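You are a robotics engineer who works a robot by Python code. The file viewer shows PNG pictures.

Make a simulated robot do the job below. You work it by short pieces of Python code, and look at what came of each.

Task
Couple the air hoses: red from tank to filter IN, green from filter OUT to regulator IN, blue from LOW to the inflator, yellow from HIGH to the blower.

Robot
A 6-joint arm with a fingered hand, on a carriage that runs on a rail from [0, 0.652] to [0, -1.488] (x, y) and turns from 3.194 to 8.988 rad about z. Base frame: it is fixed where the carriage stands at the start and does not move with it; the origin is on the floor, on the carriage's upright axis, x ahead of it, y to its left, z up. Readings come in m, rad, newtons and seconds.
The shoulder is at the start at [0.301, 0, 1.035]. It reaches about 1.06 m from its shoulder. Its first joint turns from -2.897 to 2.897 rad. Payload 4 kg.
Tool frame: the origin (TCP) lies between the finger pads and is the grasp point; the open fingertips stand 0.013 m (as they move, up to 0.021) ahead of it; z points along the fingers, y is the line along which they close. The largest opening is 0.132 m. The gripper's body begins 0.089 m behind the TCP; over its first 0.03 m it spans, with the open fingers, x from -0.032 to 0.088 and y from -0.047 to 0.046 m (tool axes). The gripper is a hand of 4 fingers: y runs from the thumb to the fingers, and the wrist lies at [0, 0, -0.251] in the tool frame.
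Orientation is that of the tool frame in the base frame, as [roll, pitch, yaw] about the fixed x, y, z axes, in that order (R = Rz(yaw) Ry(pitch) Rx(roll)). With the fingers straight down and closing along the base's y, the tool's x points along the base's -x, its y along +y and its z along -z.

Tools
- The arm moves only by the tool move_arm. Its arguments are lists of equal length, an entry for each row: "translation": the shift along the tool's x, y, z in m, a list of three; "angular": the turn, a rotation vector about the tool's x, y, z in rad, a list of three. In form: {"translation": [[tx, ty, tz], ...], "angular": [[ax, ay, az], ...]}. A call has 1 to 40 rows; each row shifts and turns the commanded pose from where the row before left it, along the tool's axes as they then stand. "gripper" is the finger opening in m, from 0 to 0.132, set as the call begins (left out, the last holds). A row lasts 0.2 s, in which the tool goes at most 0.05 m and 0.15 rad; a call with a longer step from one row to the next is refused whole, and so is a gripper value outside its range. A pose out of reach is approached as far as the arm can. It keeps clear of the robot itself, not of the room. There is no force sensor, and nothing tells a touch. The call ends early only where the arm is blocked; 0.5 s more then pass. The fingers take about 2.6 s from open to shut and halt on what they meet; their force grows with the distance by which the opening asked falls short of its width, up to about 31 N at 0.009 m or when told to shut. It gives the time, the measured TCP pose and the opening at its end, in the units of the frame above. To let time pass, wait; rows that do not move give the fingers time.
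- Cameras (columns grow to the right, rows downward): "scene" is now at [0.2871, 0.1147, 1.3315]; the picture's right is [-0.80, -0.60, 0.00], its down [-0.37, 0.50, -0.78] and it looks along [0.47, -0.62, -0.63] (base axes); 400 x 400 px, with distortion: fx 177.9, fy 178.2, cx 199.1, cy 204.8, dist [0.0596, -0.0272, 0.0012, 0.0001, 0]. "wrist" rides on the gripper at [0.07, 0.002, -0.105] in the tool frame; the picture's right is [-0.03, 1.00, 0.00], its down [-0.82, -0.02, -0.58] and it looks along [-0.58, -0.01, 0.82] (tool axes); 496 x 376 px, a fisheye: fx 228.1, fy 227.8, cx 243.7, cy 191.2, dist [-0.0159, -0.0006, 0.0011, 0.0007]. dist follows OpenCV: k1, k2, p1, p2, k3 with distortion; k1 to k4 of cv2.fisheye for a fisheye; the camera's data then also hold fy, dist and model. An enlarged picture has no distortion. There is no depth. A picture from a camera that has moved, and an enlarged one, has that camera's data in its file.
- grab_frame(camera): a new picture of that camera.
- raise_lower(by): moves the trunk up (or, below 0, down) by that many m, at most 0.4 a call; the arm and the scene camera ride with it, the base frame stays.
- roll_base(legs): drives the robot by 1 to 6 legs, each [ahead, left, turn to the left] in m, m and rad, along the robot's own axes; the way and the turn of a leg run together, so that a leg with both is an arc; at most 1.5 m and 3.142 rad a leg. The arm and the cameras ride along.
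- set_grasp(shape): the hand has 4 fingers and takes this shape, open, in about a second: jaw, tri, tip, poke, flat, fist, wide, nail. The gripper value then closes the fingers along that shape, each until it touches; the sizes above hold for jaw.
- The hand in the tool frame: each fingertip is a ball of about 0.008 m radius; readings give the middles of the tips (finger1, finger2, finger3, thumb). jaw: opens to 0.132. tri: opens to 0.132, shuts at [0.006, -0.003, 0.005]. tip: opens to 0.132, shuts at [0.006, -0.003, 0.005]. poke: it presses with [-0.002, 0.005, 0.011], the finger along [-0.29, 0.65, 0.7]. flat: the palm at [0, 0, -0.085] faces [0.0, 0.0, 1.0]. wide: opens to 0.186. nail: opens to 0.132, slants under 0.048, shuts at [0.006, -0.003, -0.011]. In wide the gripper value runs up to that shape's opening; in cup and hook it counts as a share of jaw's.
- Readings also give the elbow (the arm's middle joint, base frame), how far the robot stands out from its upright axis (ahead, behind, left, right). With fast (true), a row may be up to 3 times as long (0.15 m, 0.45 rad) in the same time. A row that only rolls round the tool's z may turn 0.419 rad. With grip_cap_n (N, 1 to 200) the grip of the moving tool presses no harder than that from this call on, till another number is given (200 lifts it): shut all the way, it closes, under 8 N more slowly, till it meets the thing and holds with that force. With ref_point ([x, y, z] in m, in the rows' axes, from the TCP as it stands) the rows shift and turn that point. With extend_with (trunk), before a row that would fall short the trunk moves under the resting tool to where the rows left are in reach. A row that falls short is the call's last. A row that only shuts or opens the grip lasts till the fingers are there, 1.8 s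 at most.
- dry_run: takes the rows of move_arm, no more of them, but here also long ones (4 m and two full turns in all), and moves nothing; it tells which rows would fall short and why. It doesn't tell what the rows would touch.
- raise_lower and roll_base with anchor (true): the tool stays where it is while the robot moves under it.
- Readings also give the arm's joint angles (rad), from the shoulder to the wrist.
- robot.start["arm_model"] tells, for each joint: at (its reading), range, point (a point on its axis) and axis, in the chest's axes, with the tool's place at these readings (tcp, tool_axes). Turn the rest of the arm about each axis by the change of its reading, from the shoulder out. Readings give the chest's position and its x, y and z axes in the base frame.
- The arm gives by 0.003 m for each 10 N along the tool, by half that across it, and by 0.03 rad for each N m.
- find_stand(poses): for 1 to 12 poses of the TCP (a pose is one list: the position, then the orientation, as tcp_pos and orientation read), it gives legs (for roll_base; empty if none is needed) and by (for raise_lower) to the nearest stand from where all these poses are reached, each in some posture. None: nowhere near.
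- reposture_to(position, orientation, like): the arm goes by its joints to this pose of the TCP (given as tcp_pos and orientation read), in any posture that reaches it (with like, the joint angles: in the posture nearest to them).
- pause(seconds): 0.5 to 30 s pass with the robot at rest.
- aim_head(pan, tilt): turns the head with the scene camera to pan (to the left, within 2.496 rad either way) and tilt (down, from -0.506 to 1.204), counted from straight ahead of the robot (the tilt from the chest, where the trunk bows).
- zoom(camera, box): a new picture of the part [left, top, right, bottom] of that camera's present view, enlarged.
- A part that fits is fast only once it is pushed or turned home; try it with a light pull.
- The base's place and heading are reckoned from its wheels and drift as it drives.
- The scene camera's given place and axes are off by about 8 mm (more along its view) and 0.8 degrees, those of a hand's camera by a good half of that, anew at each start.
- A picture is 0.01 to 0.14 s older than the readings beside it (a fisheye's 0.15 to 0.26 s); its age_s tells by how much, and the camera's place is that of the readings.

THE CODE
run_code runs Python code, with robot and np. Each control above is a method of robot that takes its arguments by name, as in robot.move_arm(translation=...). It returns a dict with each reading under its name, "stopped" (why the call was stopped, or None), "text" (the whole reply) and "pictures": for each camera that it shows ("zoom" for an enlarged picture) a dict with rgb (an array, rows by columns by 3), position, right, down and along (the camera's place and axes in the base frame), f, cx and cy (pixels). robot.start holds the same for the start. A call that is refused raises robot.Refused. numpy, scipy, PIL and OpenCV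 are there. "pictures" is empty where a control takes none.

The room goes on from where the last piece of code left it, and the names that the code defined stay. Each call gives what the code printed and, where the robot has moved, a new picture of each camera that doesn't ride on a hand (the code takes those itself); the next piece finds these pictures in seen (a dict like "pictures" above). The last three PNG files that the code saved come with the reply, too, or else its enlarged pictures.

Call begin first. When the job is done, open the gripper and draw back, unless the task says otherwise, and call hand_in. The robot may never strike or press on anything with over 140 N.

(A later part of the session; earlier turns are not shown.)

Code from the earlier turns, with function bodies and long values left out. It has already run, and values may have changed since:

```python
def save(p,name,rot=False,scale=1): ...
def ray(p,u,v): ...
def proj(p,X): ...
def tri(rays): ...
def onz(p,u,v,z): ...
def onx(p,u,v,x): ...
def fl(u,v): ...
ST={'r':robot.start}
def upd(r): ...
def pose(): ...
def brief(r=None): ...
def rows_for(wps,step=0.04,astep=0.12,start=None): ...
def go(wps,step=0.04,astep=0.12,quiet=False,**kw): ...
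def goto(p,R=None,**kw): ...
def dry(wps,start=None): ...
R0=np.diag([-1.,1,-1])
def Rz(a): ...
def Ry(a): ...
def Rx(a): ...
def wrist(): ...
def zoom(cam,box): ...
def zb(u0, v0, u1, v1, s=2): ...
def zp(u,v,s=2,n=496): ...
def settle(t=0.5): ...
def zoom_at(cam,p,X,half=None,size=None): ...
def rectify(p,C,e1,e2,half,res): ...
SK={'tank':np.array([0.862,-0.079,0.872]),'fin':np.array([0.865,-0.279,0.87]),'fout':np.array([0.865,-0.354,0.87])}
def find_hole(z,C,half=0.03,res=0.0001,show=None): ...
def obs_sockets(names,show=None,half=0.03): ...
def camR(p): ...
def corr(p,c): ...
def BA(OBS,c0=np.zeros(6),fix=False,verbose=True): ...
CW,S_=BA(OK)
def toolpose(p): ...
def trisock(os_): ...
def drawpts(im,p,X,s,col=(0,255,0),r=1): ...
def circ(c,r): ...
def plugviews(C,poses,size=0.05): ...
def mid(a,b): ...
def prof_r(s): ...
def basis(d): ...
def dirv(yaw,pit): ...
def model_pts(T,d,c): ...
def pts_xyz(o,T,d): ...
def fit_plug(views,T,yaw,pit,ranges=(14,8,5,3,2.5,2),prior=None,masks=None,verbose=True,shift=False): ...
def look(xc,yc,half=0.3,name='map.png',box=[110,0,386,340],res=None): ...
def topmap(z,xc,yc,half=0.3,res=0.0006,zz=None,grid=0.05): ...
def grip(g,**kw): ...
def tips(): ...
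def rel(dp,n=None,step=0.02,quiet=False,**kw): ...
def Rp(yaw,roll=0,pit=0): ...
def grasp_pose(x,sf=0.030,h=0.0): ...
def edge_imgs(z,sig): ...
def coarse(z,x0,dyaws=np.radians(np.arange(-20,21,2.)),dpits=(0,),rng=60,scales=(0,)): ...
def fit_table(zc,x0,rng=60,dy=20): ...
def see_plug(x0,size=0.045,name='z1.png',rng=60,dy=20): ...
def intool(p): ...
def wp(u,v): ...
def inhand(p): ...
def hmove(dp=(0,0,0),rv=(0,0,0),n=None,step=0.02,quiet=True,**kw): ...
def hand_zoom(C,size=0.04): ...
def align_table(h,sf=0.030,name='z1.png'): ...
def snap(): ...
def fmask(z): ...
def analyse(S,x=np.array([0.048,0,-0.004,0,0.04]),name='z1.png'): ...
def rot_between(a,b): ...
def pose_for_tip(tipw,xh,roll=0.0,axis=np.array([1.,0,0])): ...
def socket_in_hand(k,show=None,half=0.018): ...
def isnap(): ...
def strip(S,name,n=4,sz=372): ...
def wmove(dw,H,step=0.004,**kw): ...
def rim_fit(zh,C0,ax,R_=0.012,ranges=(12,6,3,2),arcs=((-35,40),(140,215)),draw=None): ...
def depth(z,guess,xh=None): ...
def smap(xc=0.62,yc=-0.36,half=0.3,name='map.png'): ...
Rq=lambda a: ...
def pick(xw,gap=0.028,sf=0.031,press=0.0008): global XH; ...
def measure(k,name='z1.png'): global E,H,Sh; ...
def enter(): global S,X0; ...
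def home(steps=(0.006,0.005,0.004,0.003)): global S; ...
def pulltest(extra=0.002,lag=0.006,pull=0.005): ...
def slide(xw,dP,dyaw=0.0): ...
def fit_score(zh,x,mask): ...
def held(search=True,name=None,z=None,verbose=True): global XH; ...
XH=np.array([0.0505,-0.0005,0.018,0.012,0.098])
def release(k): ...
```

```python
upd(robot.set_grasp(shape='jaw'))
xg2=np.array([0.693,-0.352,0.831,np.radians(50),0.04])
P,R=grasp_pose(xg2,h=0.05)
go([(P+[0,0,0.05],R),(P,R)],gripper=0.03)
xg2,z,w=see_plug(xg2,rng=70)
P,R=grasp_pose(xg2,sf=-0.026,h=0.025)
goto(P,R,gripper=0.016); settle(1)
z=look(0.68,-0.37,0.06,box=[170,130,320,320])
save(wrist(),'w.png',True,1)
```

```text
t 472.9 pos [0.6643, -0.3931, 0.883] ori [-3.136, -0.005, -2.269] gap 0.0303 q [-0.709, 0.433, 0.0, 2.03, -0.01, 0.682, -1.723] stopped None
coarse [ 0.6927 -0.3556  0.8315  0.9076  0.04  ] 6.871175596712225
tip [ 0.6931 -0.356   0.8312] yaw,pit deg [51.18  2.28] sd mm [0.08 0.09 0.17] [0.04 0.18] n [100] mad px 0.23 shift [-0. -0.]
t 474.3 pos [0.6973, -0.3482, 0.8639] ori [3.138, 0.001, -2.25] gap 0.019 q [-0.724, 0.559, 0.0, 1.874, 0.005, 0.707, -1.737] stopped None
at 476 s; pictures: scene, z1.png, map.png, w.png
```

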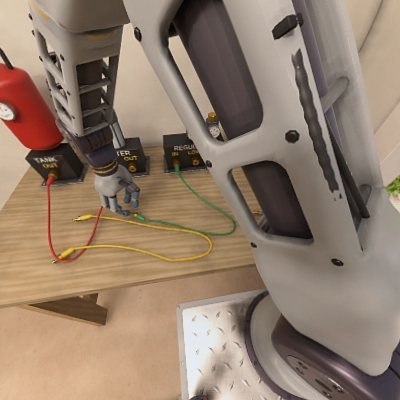

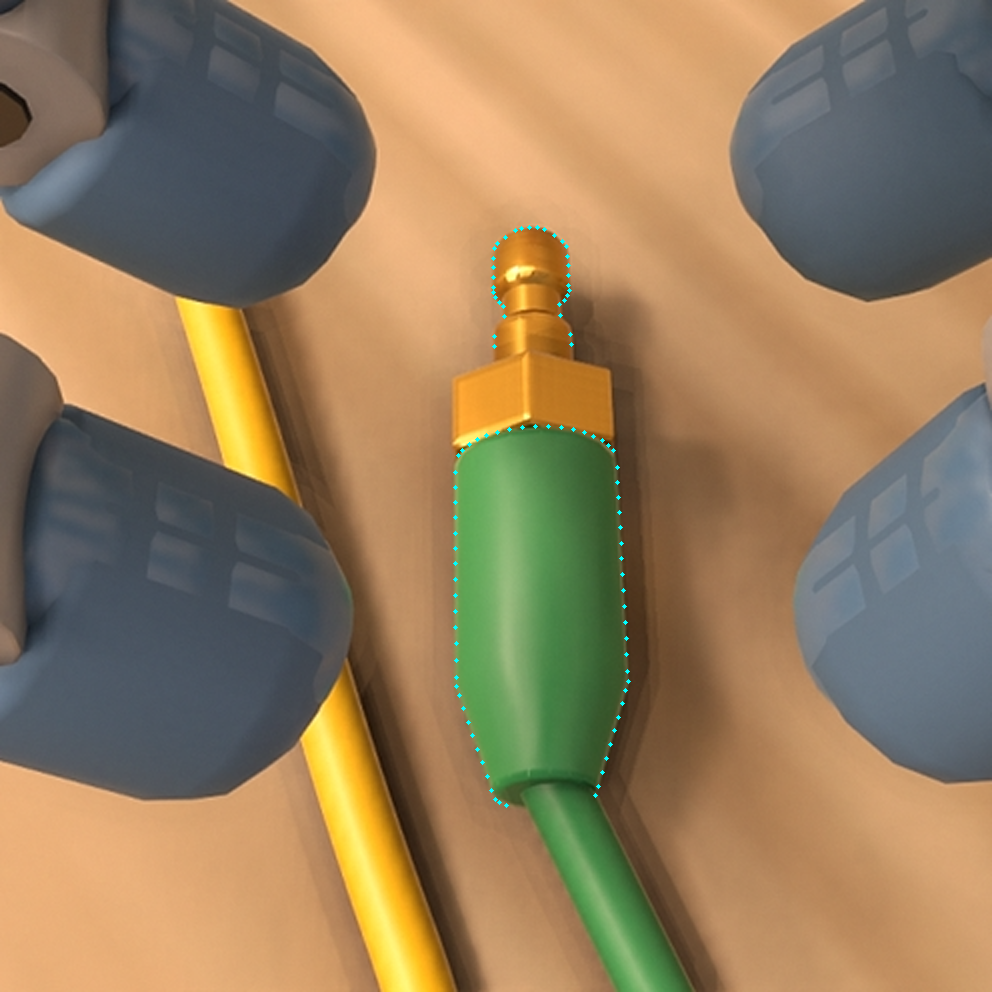

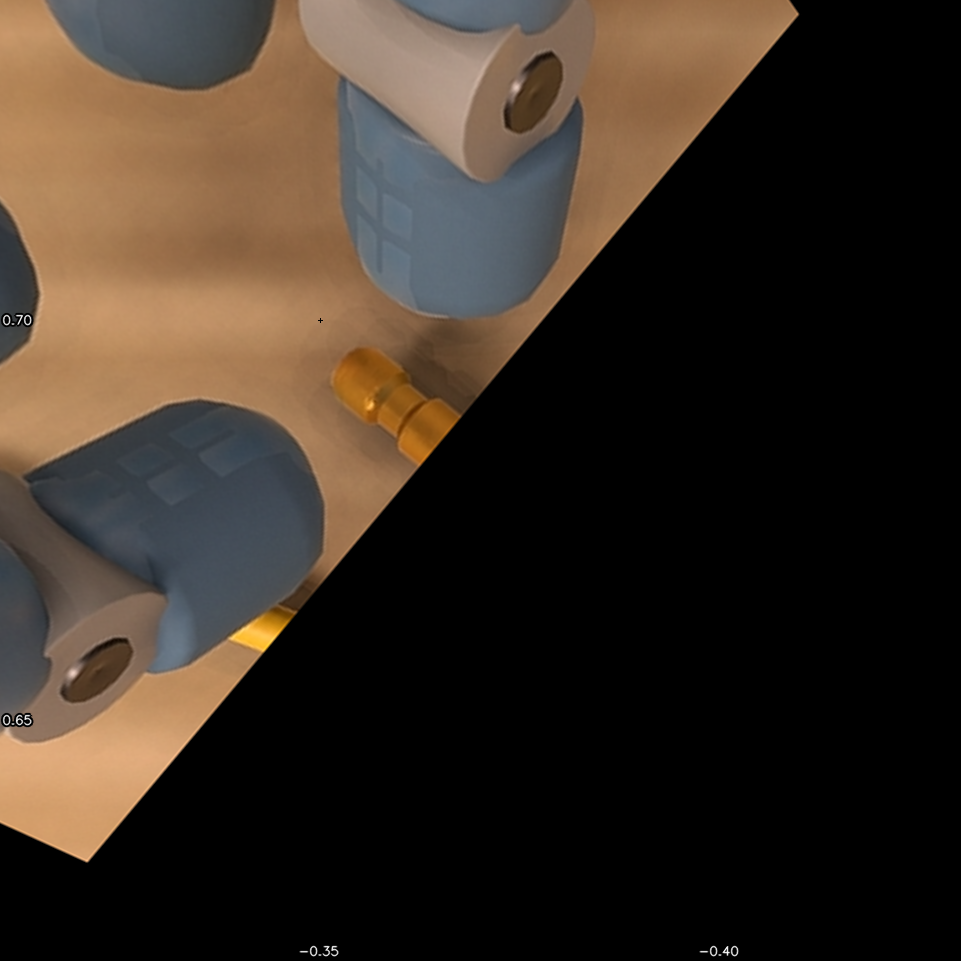

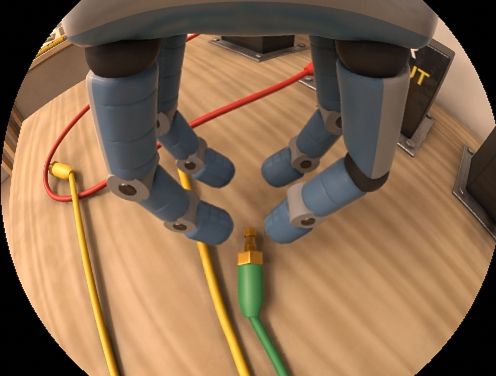

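```python
P,R=grasp_pose(xg2,sf=-0.027,h=0.0)
goto(P,R,step=0.008)
grip(0.0,grip_cap_n=6); settle(0.5); a=wrist()
goto((0.745,-0.352,0.836),Rq(42),step=0.01,astep=0.05)
goto((0.79,-0.36,0.836),Rq(32),step=0.01,astep=0.05); settle(); b=wrist()
grip(0.026); settle(); hmove((-0.02,0,0.06))
goto((0.735,-0.40,0.90),Rq(32)); settle(); c=wrist()
save(np.hstack([q['rgb'][::-1,::-1] for q in (a,b,c)]),'w.png')
```

```text
t 477.0 pos [0.6984, -0.3494, 0.8346] ori [3.139, 0.003, -2.25] gap 0.015 q [-0.723, 0.606, 0.0, 1.887, 0.005, 0.646, -1.738] stopped None
t 479.6 pos [0.7438, -0.3514, 0.8348] ori [-3.135, -0.003, -2.406] gap 0.001 q [-0.67, 0.663, 0.0, 1.766, -0.007, 0.716, -1.625] stopped None
t 481.1 pos [0.7908, -0.3589, 0.8365] ori [3.139, 0.0, -2.586] gap 0.001 q [-0.607, 0.717, 0.0, 1.651, 0.003, 0.773, -1.517] stopped None
t 485.6 pos [0.7329, -0.3992, 0.8992] ori [3.14, 0.006, -2.584] gap 0.0258 q [-0.607, 0.49, 0.0, 1.871, 0.002, 0.775, -1.515] stopped None
at 486 s; pictures: scene, w.png
```

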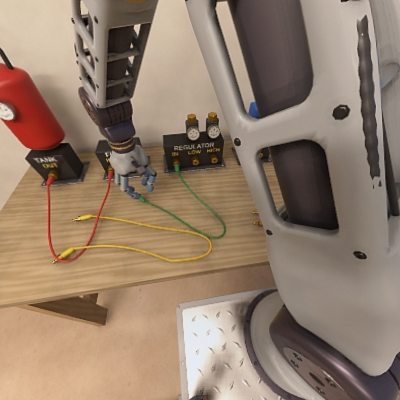

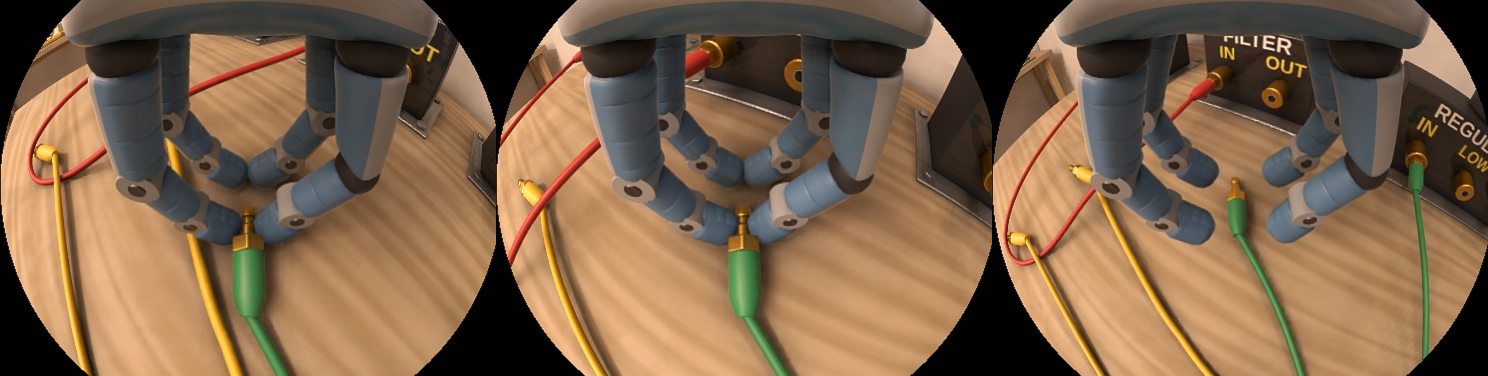

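```python
goto((0.735,-0.40,0.92),Rq(32))
upd(robot.set_grasp(shape='nail')); grip(0.028); settle()
xg2=np.array([0.783,-0.364,0.831,np.radians(30),0.04])
P,R=grasp_pose(xg2,h=0.045); goto(P,R)
xg2,z,w=see_plug(xg2,rng=90,name='z2.png')
def pick(xw,gap=0.028,sf=0.031,press=0.0008,cap=20):
    global XH
    P,R=grasp_pose(xw,sf); P[2]=0.845
    goto(P,R,gripper=gap,quiet=True)
    x,P=align_table(0.010,sf,name='z3.png')
    zf=x[2]-sf*np.sin(x[4]); print('offset',P,'z at front pair',zf,'tcp',ST['r']['tcp_pos'])
    assert np.abs(P[:2]).max()<0.006 and abs(x[3])<0.1
    dz=zf-0.0127-press
    if abs(ST['r']['tcp_pos'][2]+dz-0.8170)>0.003: print('height doubtful'); dz=0.8170-ST['r']['tcp_pos'][2]
    hmove((P[0],P[1],0),(0,0,x[3]))
    hmove((0,0,dz),step=0.007,quiet=False); settle(); S=[snap()]
    grip(0.0,grip_cap_n=5); settle(0.8); S.append(snap())
    hmove((0,0,0.014),step=0.007); settle(); S.append(snap())
    grip(0.0,grip_cap_n=cap); settle(0.6); S.append(snap())
    analyse(S,np.array([sf+0.018,0,0.0138,0,0.04]))
    XH=np.array([sf+0.018,-0.0005,0.0148,0,0.05]); held(z=S[-1])
print(xg2)
```

```text
t 486.6 pos [0.7358, -0.4018, 0.9204] ori [-3.137, -0.005, -2.584] gap 0.0258 q [-0.606, 0.468, 0.0, 1.845, -0.007, 0.833, -1.511] stopped None
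t 491.5 pos [0.7407, -0.3877, 0.8822] ori [3.136, 0.003, -2.618] gap 0.0283 q [-0.616, 0.545, 0.0, 1.838, 0.005, 0.756, -1.478] stopped None
coarse [ 0.7824 -0.3626  0.8315  0.6283  0.04  ] 6.220111147650401
tip [ 0.7831 -0.3631  0.8307] yaw,pit deg [34.72  2.6 ] sd mm [0.1  0.07 0.16] [0.04 0.18] n [100] mad px 0.23 shift [ 0. -0.]
[ 0.7831 -0.3631  0.8307  0.606   0.0453]
at 492 s; pictures: scene, z2.png
```

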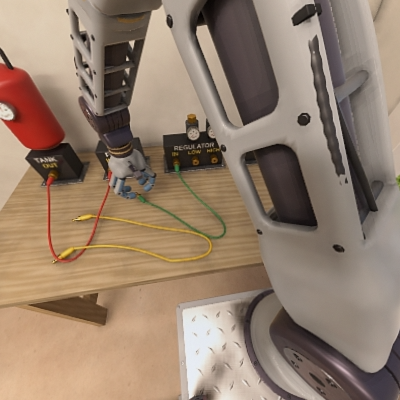

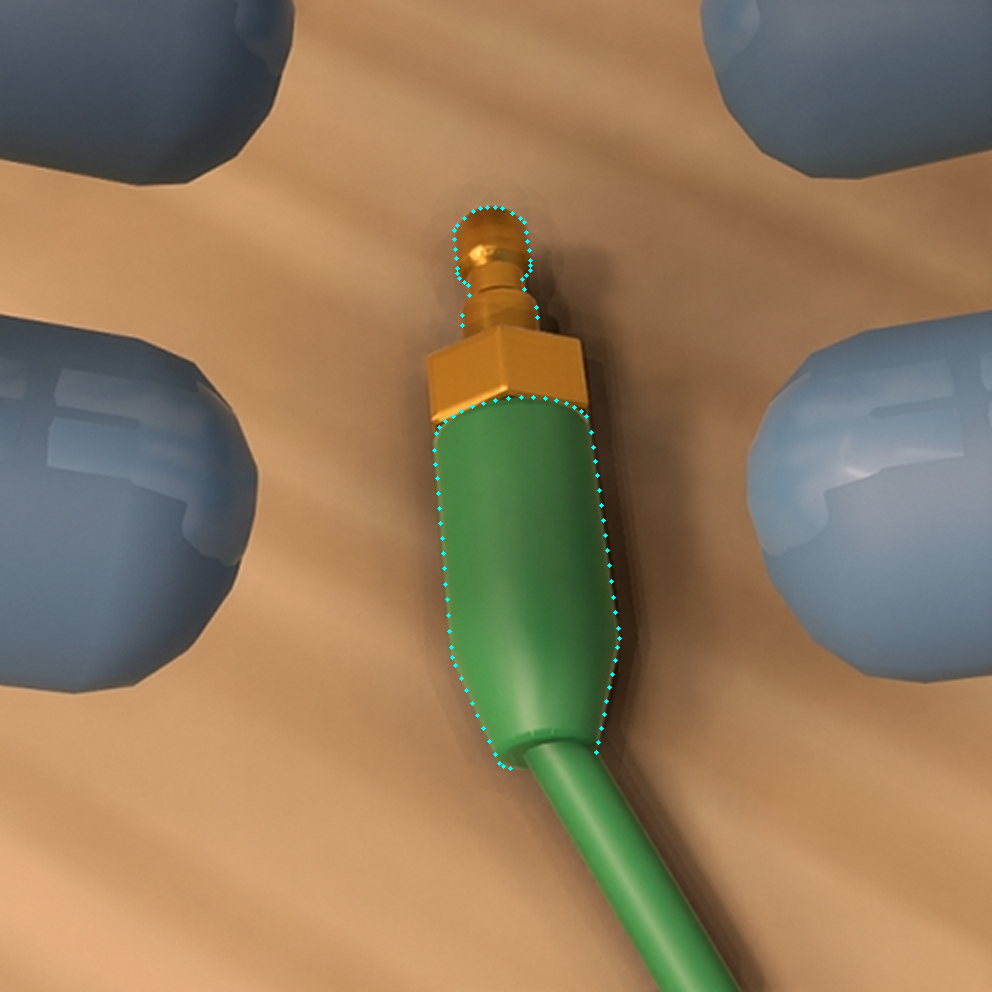

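```python
pick(xg2,gap=0.03,sf=0.030)
```

```text
tip [ 0.0472  0.0021 -0.0137] yaw,pit deg [0.12 1.74] sd mm [0.1  0.03 0.11] [0.04 0.17] n [94] mad px 0.25 shift [ 0. -0.]
offset [-0.0008  0.002  -0.0137] z at front pair -0.014661236756236908 tcp [0.7439, -0.3927, 0.8448]
t 494.8 pos [0.7429, -0.3898, 0.8177] ori [-3.14, -0.004, -2.528] gap 0.029 q [-0.614, 0.651, 0.0, 1.859, -0.003, 0.637, -1.56] stopped None
t 495.3 tip [48.6395 -1.135  13.8666] yaw/pit [-0.4  2.1] at front pair s,y,z [30.7 -0.9 12.7] gaps f/r [29.7 30.1] z [-11.2 -11.4 -11.1 -11.6] tcpz 0.8177
t 496.8 tip [49.0111 -3.0279 13.9283] yaw/pit [-4.6  2.7] at front pair s,y,z [31.1 -0.6 12.4] gaps f/r [12.2  2.4] z [ -9.4  -9.9 -10.1  -8.9] tcpz 0.8185
t 498.3 tip [49.5911 -1.0174 14.7835] yaw/pit [-0.7  3.3] at front pair s,y,z [31.6 -0.6 13. ] gaps f/r [10.5  3. ] z [-11.3 -10.9 -11.3 -10.3] tcpz 0.83
t 499.6 tip [49.5089 -0.5711 15.716 ] yaw/pit [1.6 2.1] at front pair s,y,z [31.5 -1.4 14.6] gaps f/r [ 7.9 -1.4] z [-12.8 -13.6 -11.  -10.8] tcpz 0.8299
held tip mm [49.5567 -0.569  15.6979] yaw/pit [1.58 2.09] scores [np.float64(7.46), np.float64(7.46), np.float64(5.63)]
at 500 s; pictures: scene, z3.png, z1.png
```

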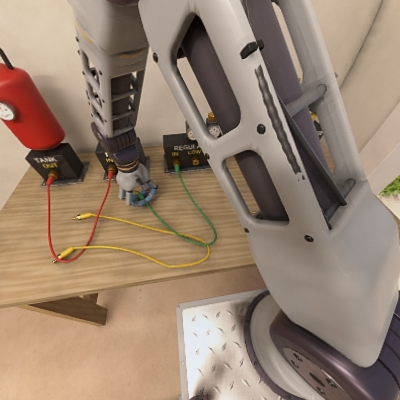

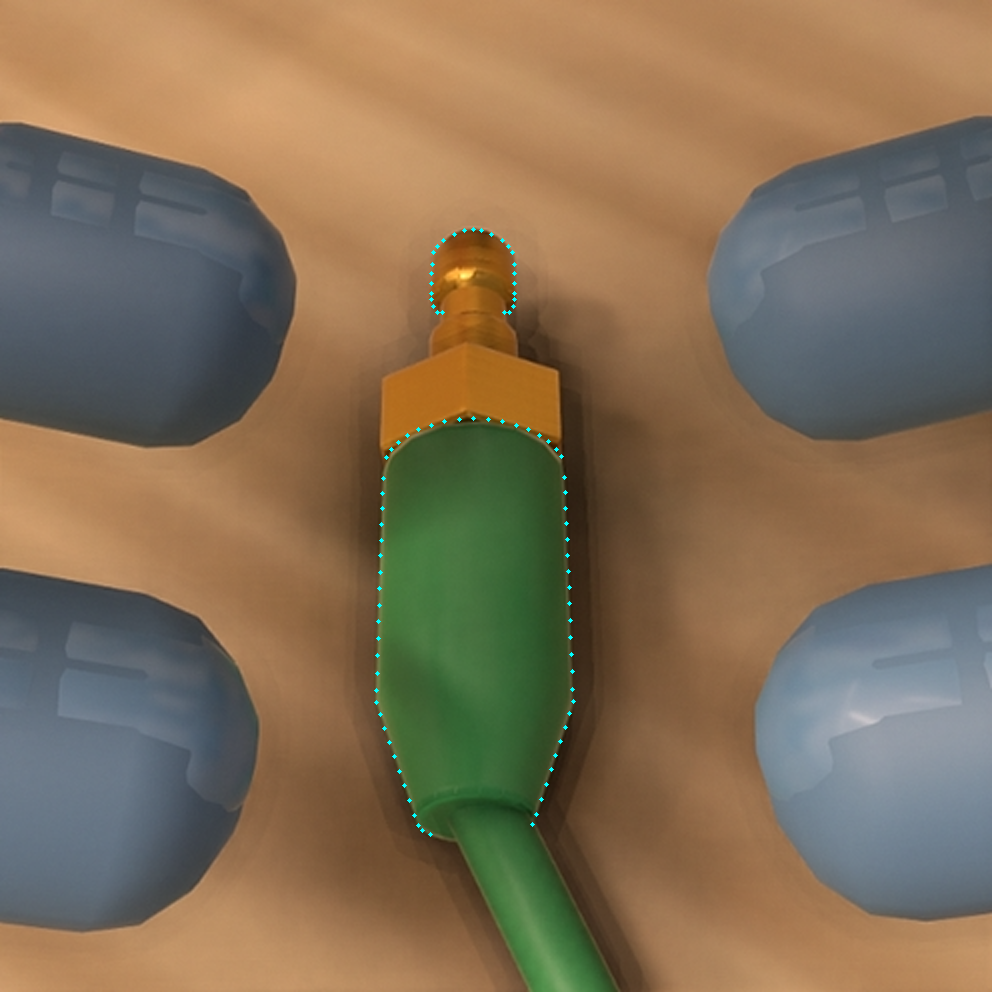

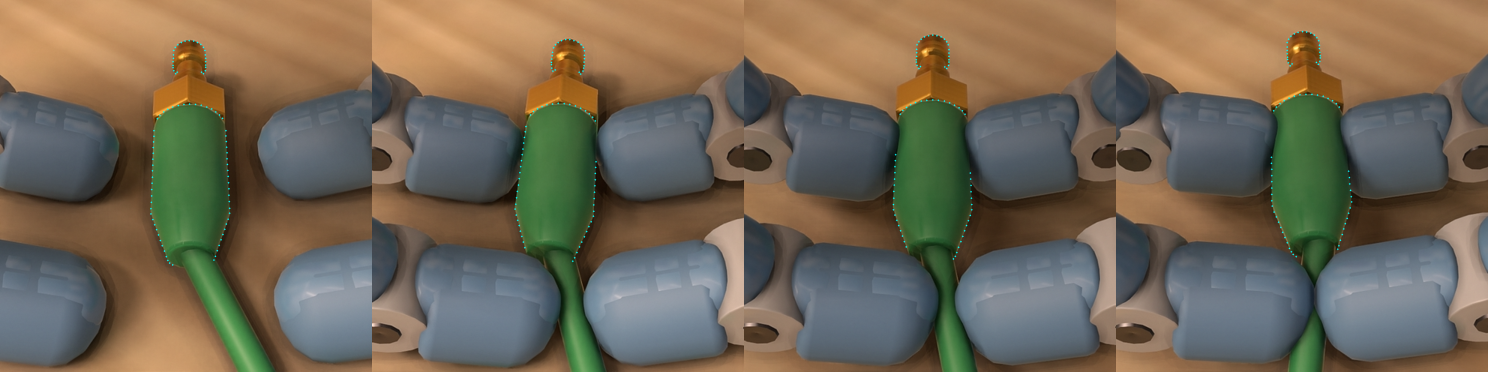

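```python
hmove((0,0,0.026),step=0.008)
P,R=pose_for_tip(SK['fout']-[0.025,0,0],XH)
go([(P-[0.02,0.008,-0.005],Rq(10)),(P-[0.006,0,0],R),(P,R)],step=0.015,astep=0.06)
measure('fout'); save(wrist(),'w.png',True,2)
```

```text
t 503.7 pos [0.7916, -0.3551, 0.8572] ori [3.137, -0.035, 3.11] gap 0.0048 q [-0.602, 0.703, 0.0, 1.609, 0.035, 0.855, -0.955] stopped None
held tip mm [50.3516 -0.7354 14.9688] yaw/pit [1.16 2.02] scores [np.float64(7.5), np.float64(7.5), np.float64(7.45)]
fout world by size [ 0.867  -0.3568  0.8717] rms 0.064 | tool [ 0.7908 -0.3559  0.8567] hand rot deg [ 0.35  2.12 -1.71]
bore - tip (world axes) mm [25.4135  1.4208  1.9749] plug dir [ 1.     -0.0098 -0.0016]
at 504 s; pictures: scene, z1.png, w.png
```

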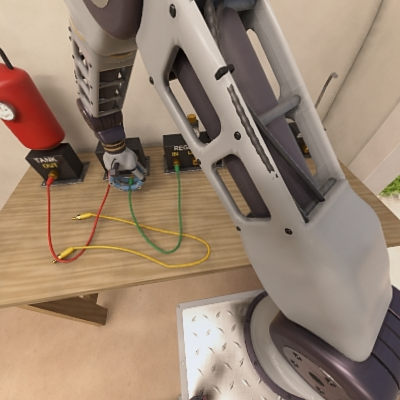

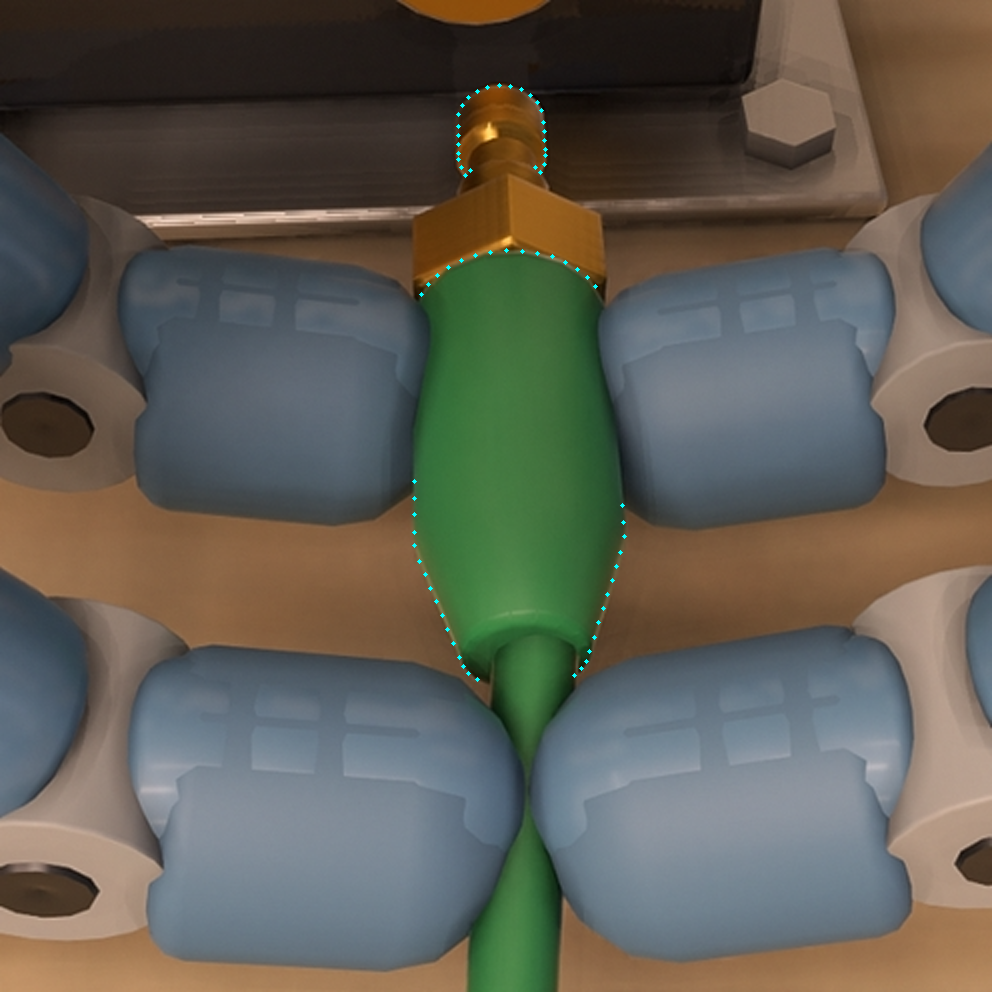

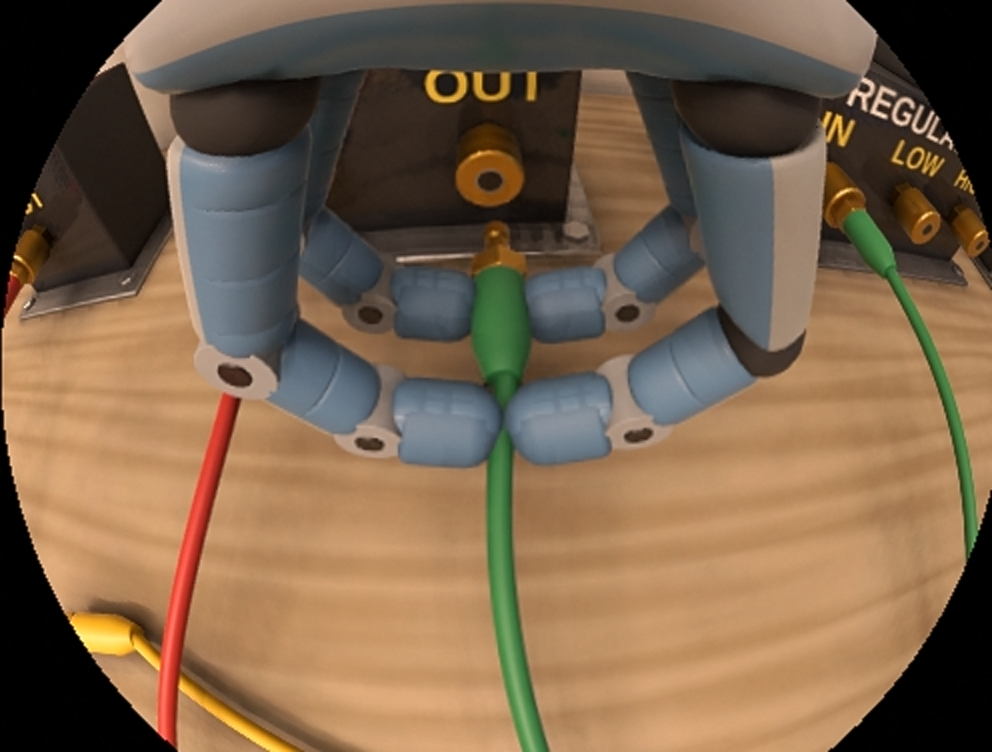

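```python
enter()
```

```text
[0.019  0.0023 0.0001]
[0.0248 0.0009 0.0002]
[ 0.0283 -0.0002  0.0016]
[0.0302 0.0014 0.    ]
at 509 s; pictures: scene, z1.png
```

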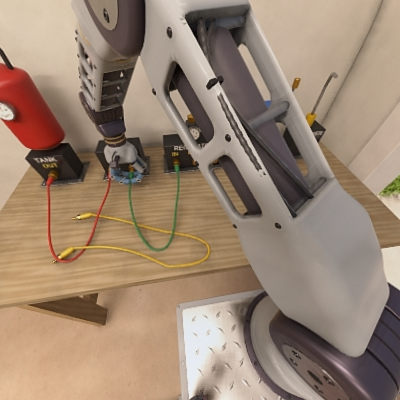

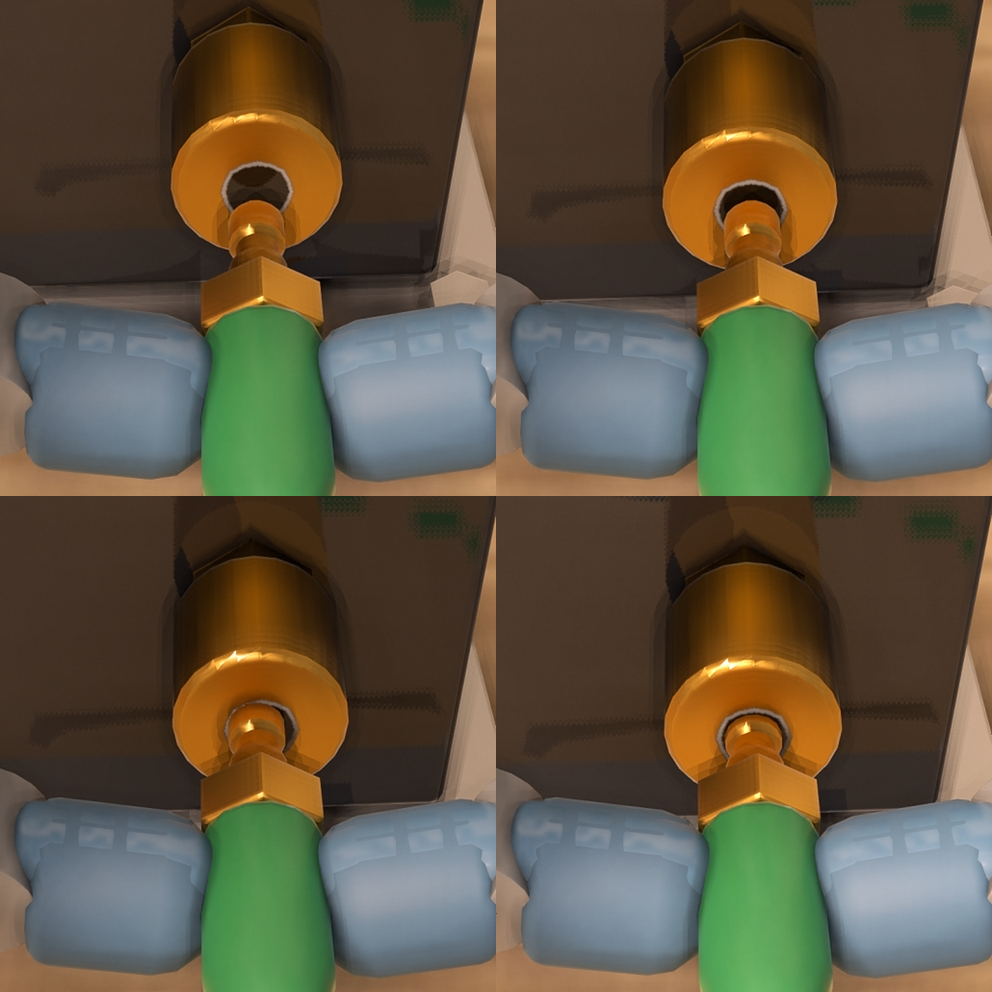

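```python
home()
```

```text
[0.0367 0.001  0.0025] depth by readings 11.3
[0.0401 0.0011 0.0015] depth by readings 14.7
[0.0415 0.001  0.0014] depth by readings 16.1
[0.0454 0.0005 0.0008] depth by readings 20.0
at 515 s; pictures: scene, z1.png
```

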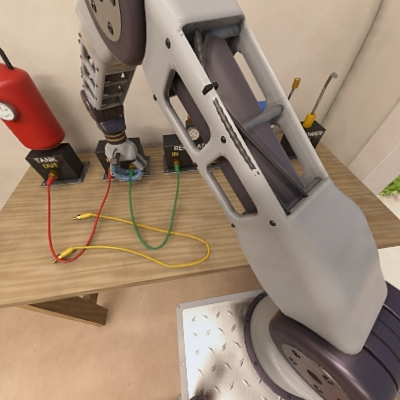

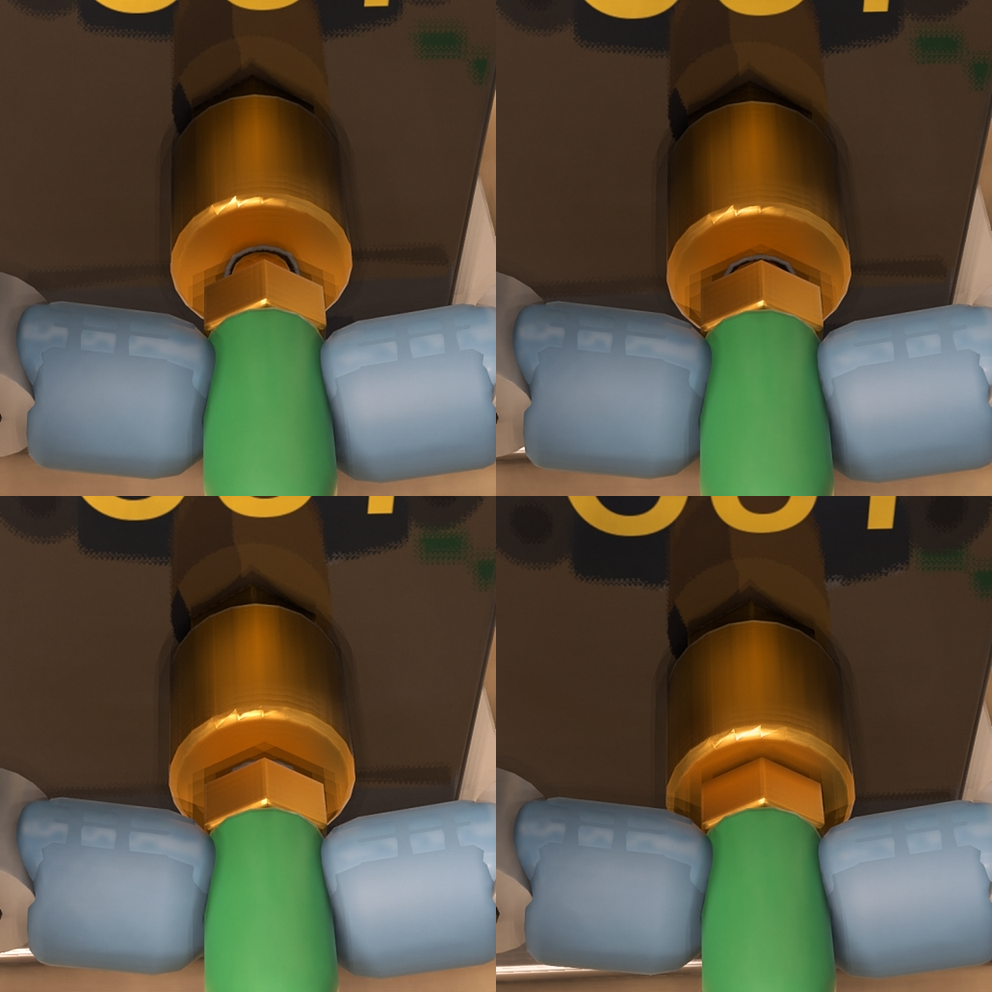

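```python
pulltest(lag=0.0065)
```

```text
push depth by readings 20.5
eased depth by readings 19.4
pull depth by readings 18.3
eased depth by readings 18.9
at 520 s; pictures: scene, z1.png
```

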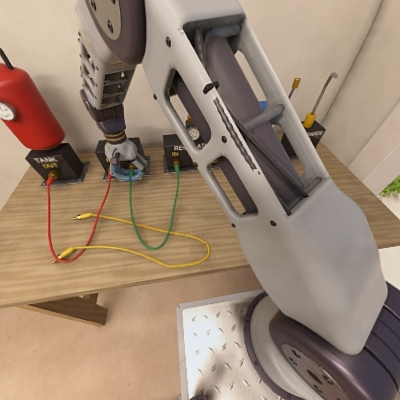

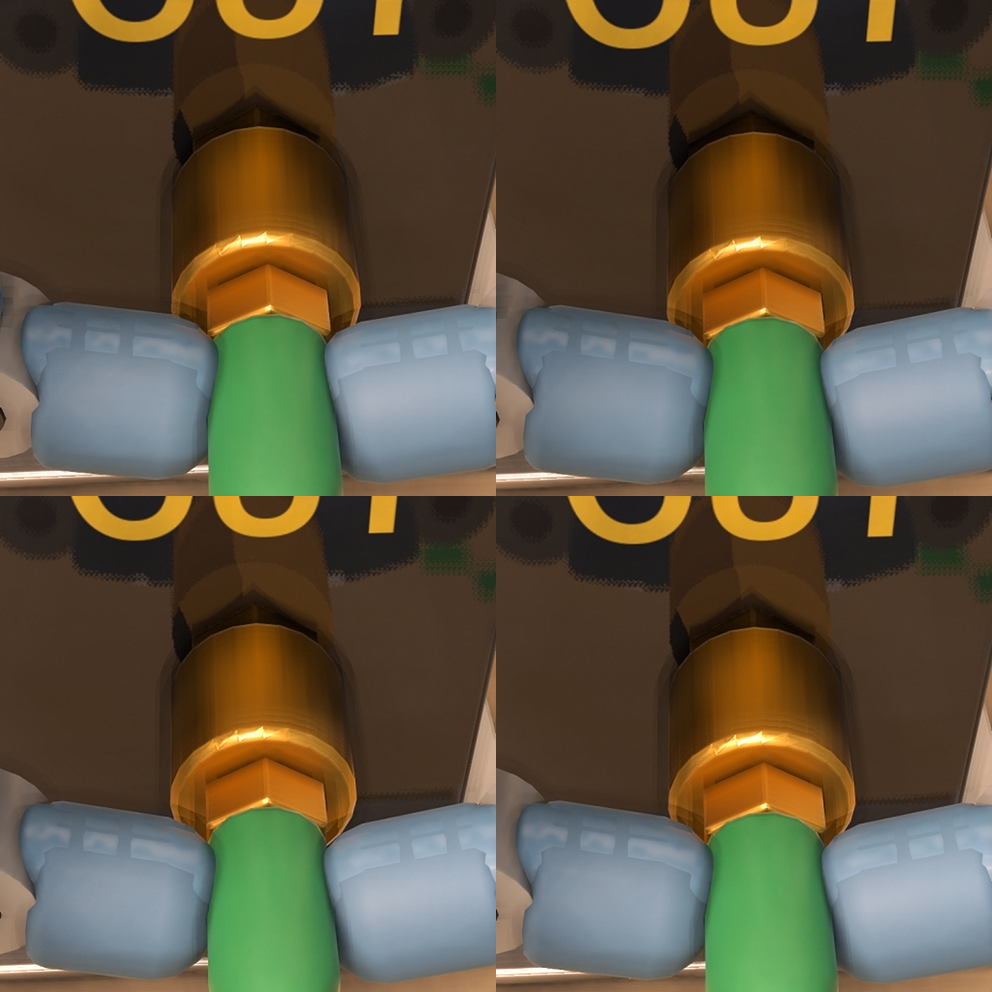

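```python
def release(k):
    grip(0.028); settle(); print(ST['r']['tcp_pos'])
    hmove((-0.016,0,0.04),step=0.01)
    goto((0.76,SK[k][1],0.93),R0); settle()
    w=wrist(); z=zoom_at('wrist',corr(w,CW),SK[k]-[0.015,0,0],half=40); save(z,'z1.png',True)
release('fout')
goto((0.66,-0.52,1.10),R0,gripper=0.132)
settle(); save(zoom('scene',[160,100,290,190]),'z2.png',False,2)
r=upd(robot.roll_base(legs=[[0,-0.34,0]])); print(r['robot x, y, heading'],r['tcp_pos'])
goto((0.62,-0.88,1.12),R0)
z=look(0.70,-0.88,0.33)
```

```text
[0.8369, -0.353, 0.8589]
t 524.4 pos [0.7592, -0.3549, 0.9276] ori [3.14, 0.007, 3.14] gap 0.0271 q [-0.648, 0.543, 0.0, 1.689, -0.003, 0.904, -0.915] stopped None
t 526.7 pos [0.6611, -0.5201, 1.1004] ori [3.141, -0.001, 3.141] gap 0.124 q [-0.468, 0.005, 0.0, 1.958, 0.002, 1.178, -1.098] stopped None
[0.0007, -1.046, 0.005] [0.6613, -0.858, 1.1004]
t 530.4 pos [0.6202, -0.8796, 1.1191] ori [3.141, 0.003, 3.141] gap 0.1315 q [-0.469, -0.113, 0.0, 2.03, 0.0, 1.223, -1.094] stopped None
at 531 s; pictures: scene, z1.png, z2.png, map.png
```

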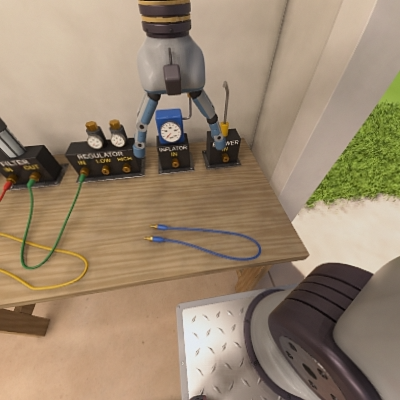

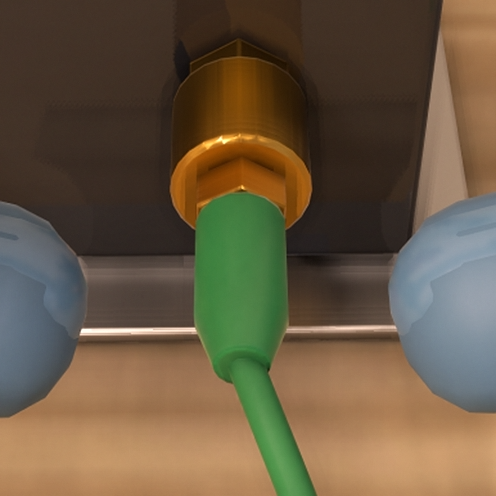

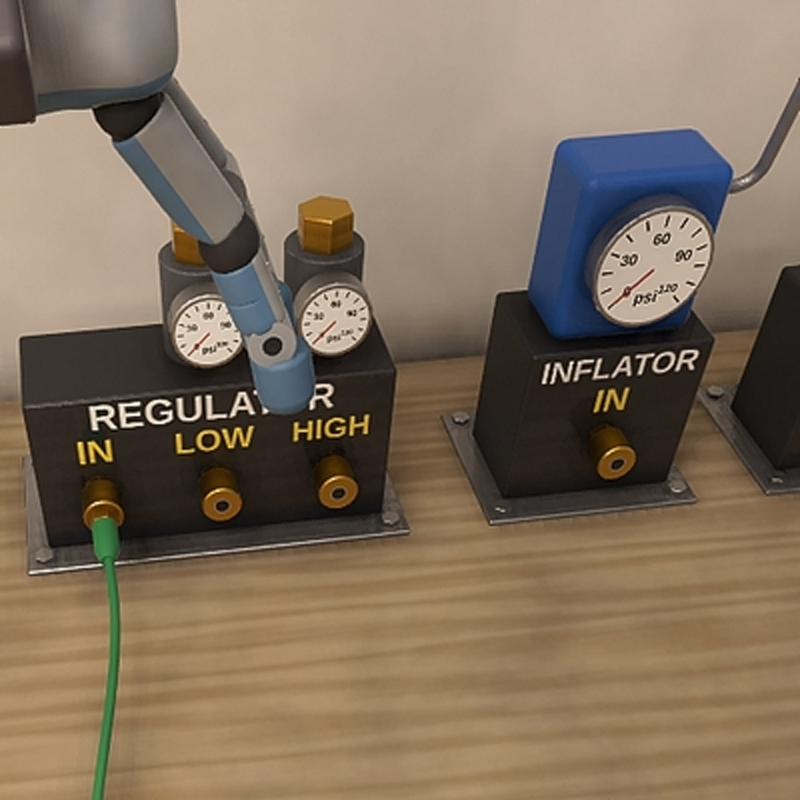

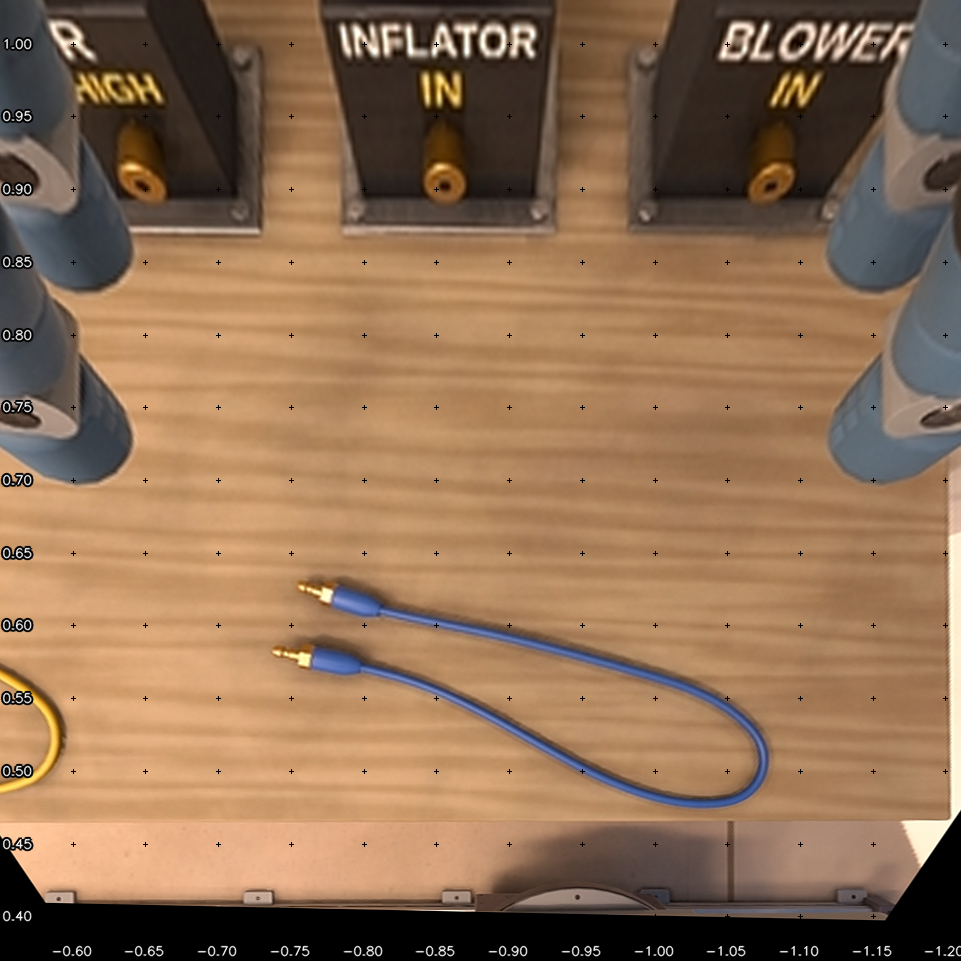

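```python
SK['inf']=np.array([0.868,-0.858,0.871]); SK['blo']=np.array([0.868,-1.06,0.871]); SK['low']=np.array([0.868,-0.60,0.871]); SK['high']=np.array([0.868,-0.677,0.871])
g1=zoom('wrist',[190,230,300,340]); 
sh=[]
goto((0.72,-1.06,0.93),R0); settle(); _,_,C=socket_in_hand('blo',sh,half=0.03); SK['blo']=C
goto((0.72,-0.86,0.93),R0); settle(); _,_,C=socket_in_hand('inf',sh,half=0.03); SK['inf']=C
goto((0.70,-0.78,0.97),Ry(-0.35)@R0); settle(); g2=zoom('wrist',[130,150,360,340]); wv=wrist()
save(np.hstack(sh),'z1.png'); save(g1,'z2.png',True); save(g2,'z3.png',True,2)
```

```text
t 532.7 pos [0.7164, -1.0636, 0.9314] ori [3.139, -0.003, 3.141] gap 0.1315 q [0.052, 0.237, 0.0, 2.185, 0.003, 0.723, -1.62] stopped None
blo world by size [ 0.8667 -1.0585  0.871 ] rms 0.061 | tool [ 0.7159 -1.0627  0.9312] hand rot deg [-0.    0.02 -0.01]
t 534.8 pos [0.7231, -0.8586, 0.9303] ori [-3.141, -0.001, -3.14] gap 0.1315 q [-0.412, 0.321, 0.0, 2.054, -0.005, 0.768, -1.15] stopped None
inf world by size [ 0.8674 -0.8587  0.8703] rms 0.061 | tool [ 0.7226 -0.8588  0.9307] hand rot deg [-0.04  0.05 -0.05]
t 536.3 pos [0.7007, -0.7785, 0.9693] ori [-3.14, 0.353, 3.138] gap 0.1315 q [-0.702, 0.187, 0.0, 2.175, -0.443, 0.552, -0.51] stopped None
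at 537 s; pictures: scene, z1.png, z2.png, z3.png
```

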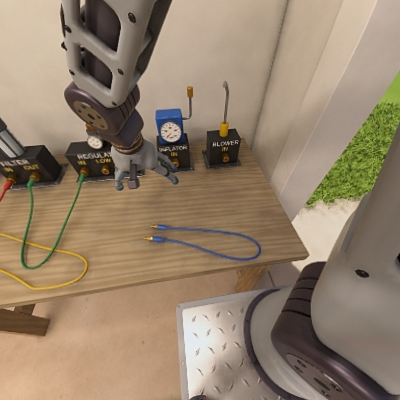

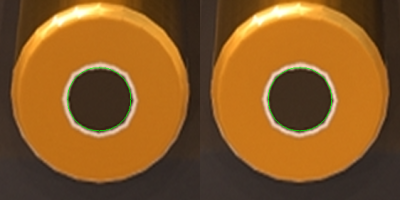

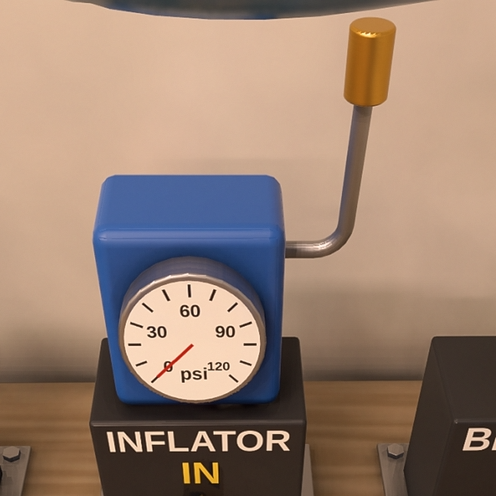

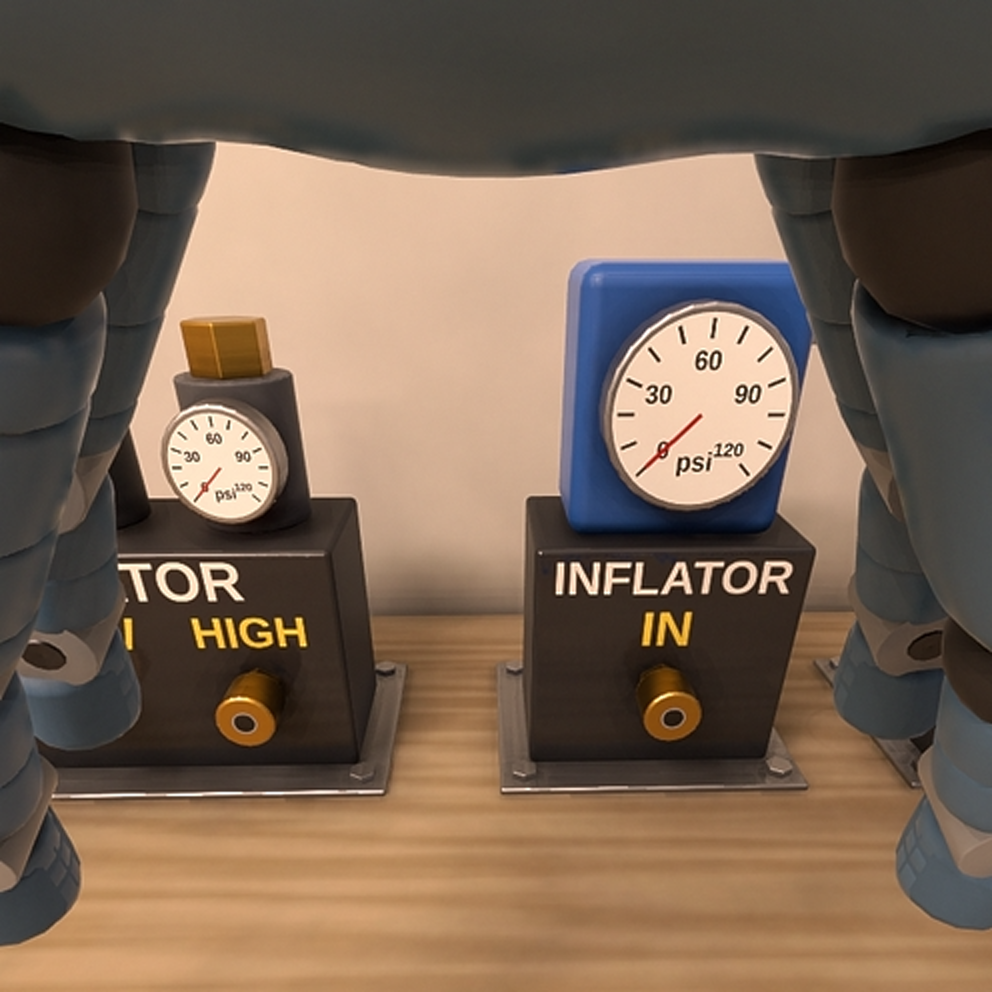

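```python
print('inflator gauge',tri([ray(corr(g1,CW),*fl(192,344)),ray(corr(g2,CW),*zp(701,416))]))
o,d=ray(corr(g2,CW),*zp(220,468)); print('HIGH gauge',o+d*(-0.677-o[1])/d[1])
goto((0.66,-0.80,0.97),Rq(30))
upd(robot.set_grasp(shape='jaw'))
xb1=np.array([0.626,-0.755,0.831,np.radians(75),0.04])
P,R=grasp_pose(xb1,h=0.05)
go([(P+[0,0,0.04],R),(P,R)],gripper=0.024)
xb1,z,w=see_plug(xb1,rng=70); save(w,'w.png',True,1)
```

```text
inflator gauge (array([ 0.889 , -0.8585,  0.9874]), [0.0007, 0.0007])
HIGH gauge [ 0.8928 -0.677   0.9687]
t 538.4 pos [0.66, -0.7999, 0.97] ori [-3.138, 0.0, -2.612] gap 0.1315 q [-0.593, 0.208, 0.0, 2.094, -0.005, 0.84, -1.497] stopped None
t 541.3 pos [0.6132, -0.8003, 0.8849] ori [3.142, -0.003, -1.83] gap 0.0309 q [-0.658, 0.29, 0.0, 2.279, -0.003, 0.574, -2.217] stopped None
coarse [ 0.6308 -0.7568  0.8315  1.2741  0.04  ] 6.837658959153332
tip [ 0.6306 -0.7568  0.8317] yaw,pit deg [73.07  2.26] sd mm [0.04 0.09 0.15] [0.04 0.2 ] n [102] mad px 0.24 shift [ 0. -0.]
at 542 s; pictures: scene, z1.png, w.png
```

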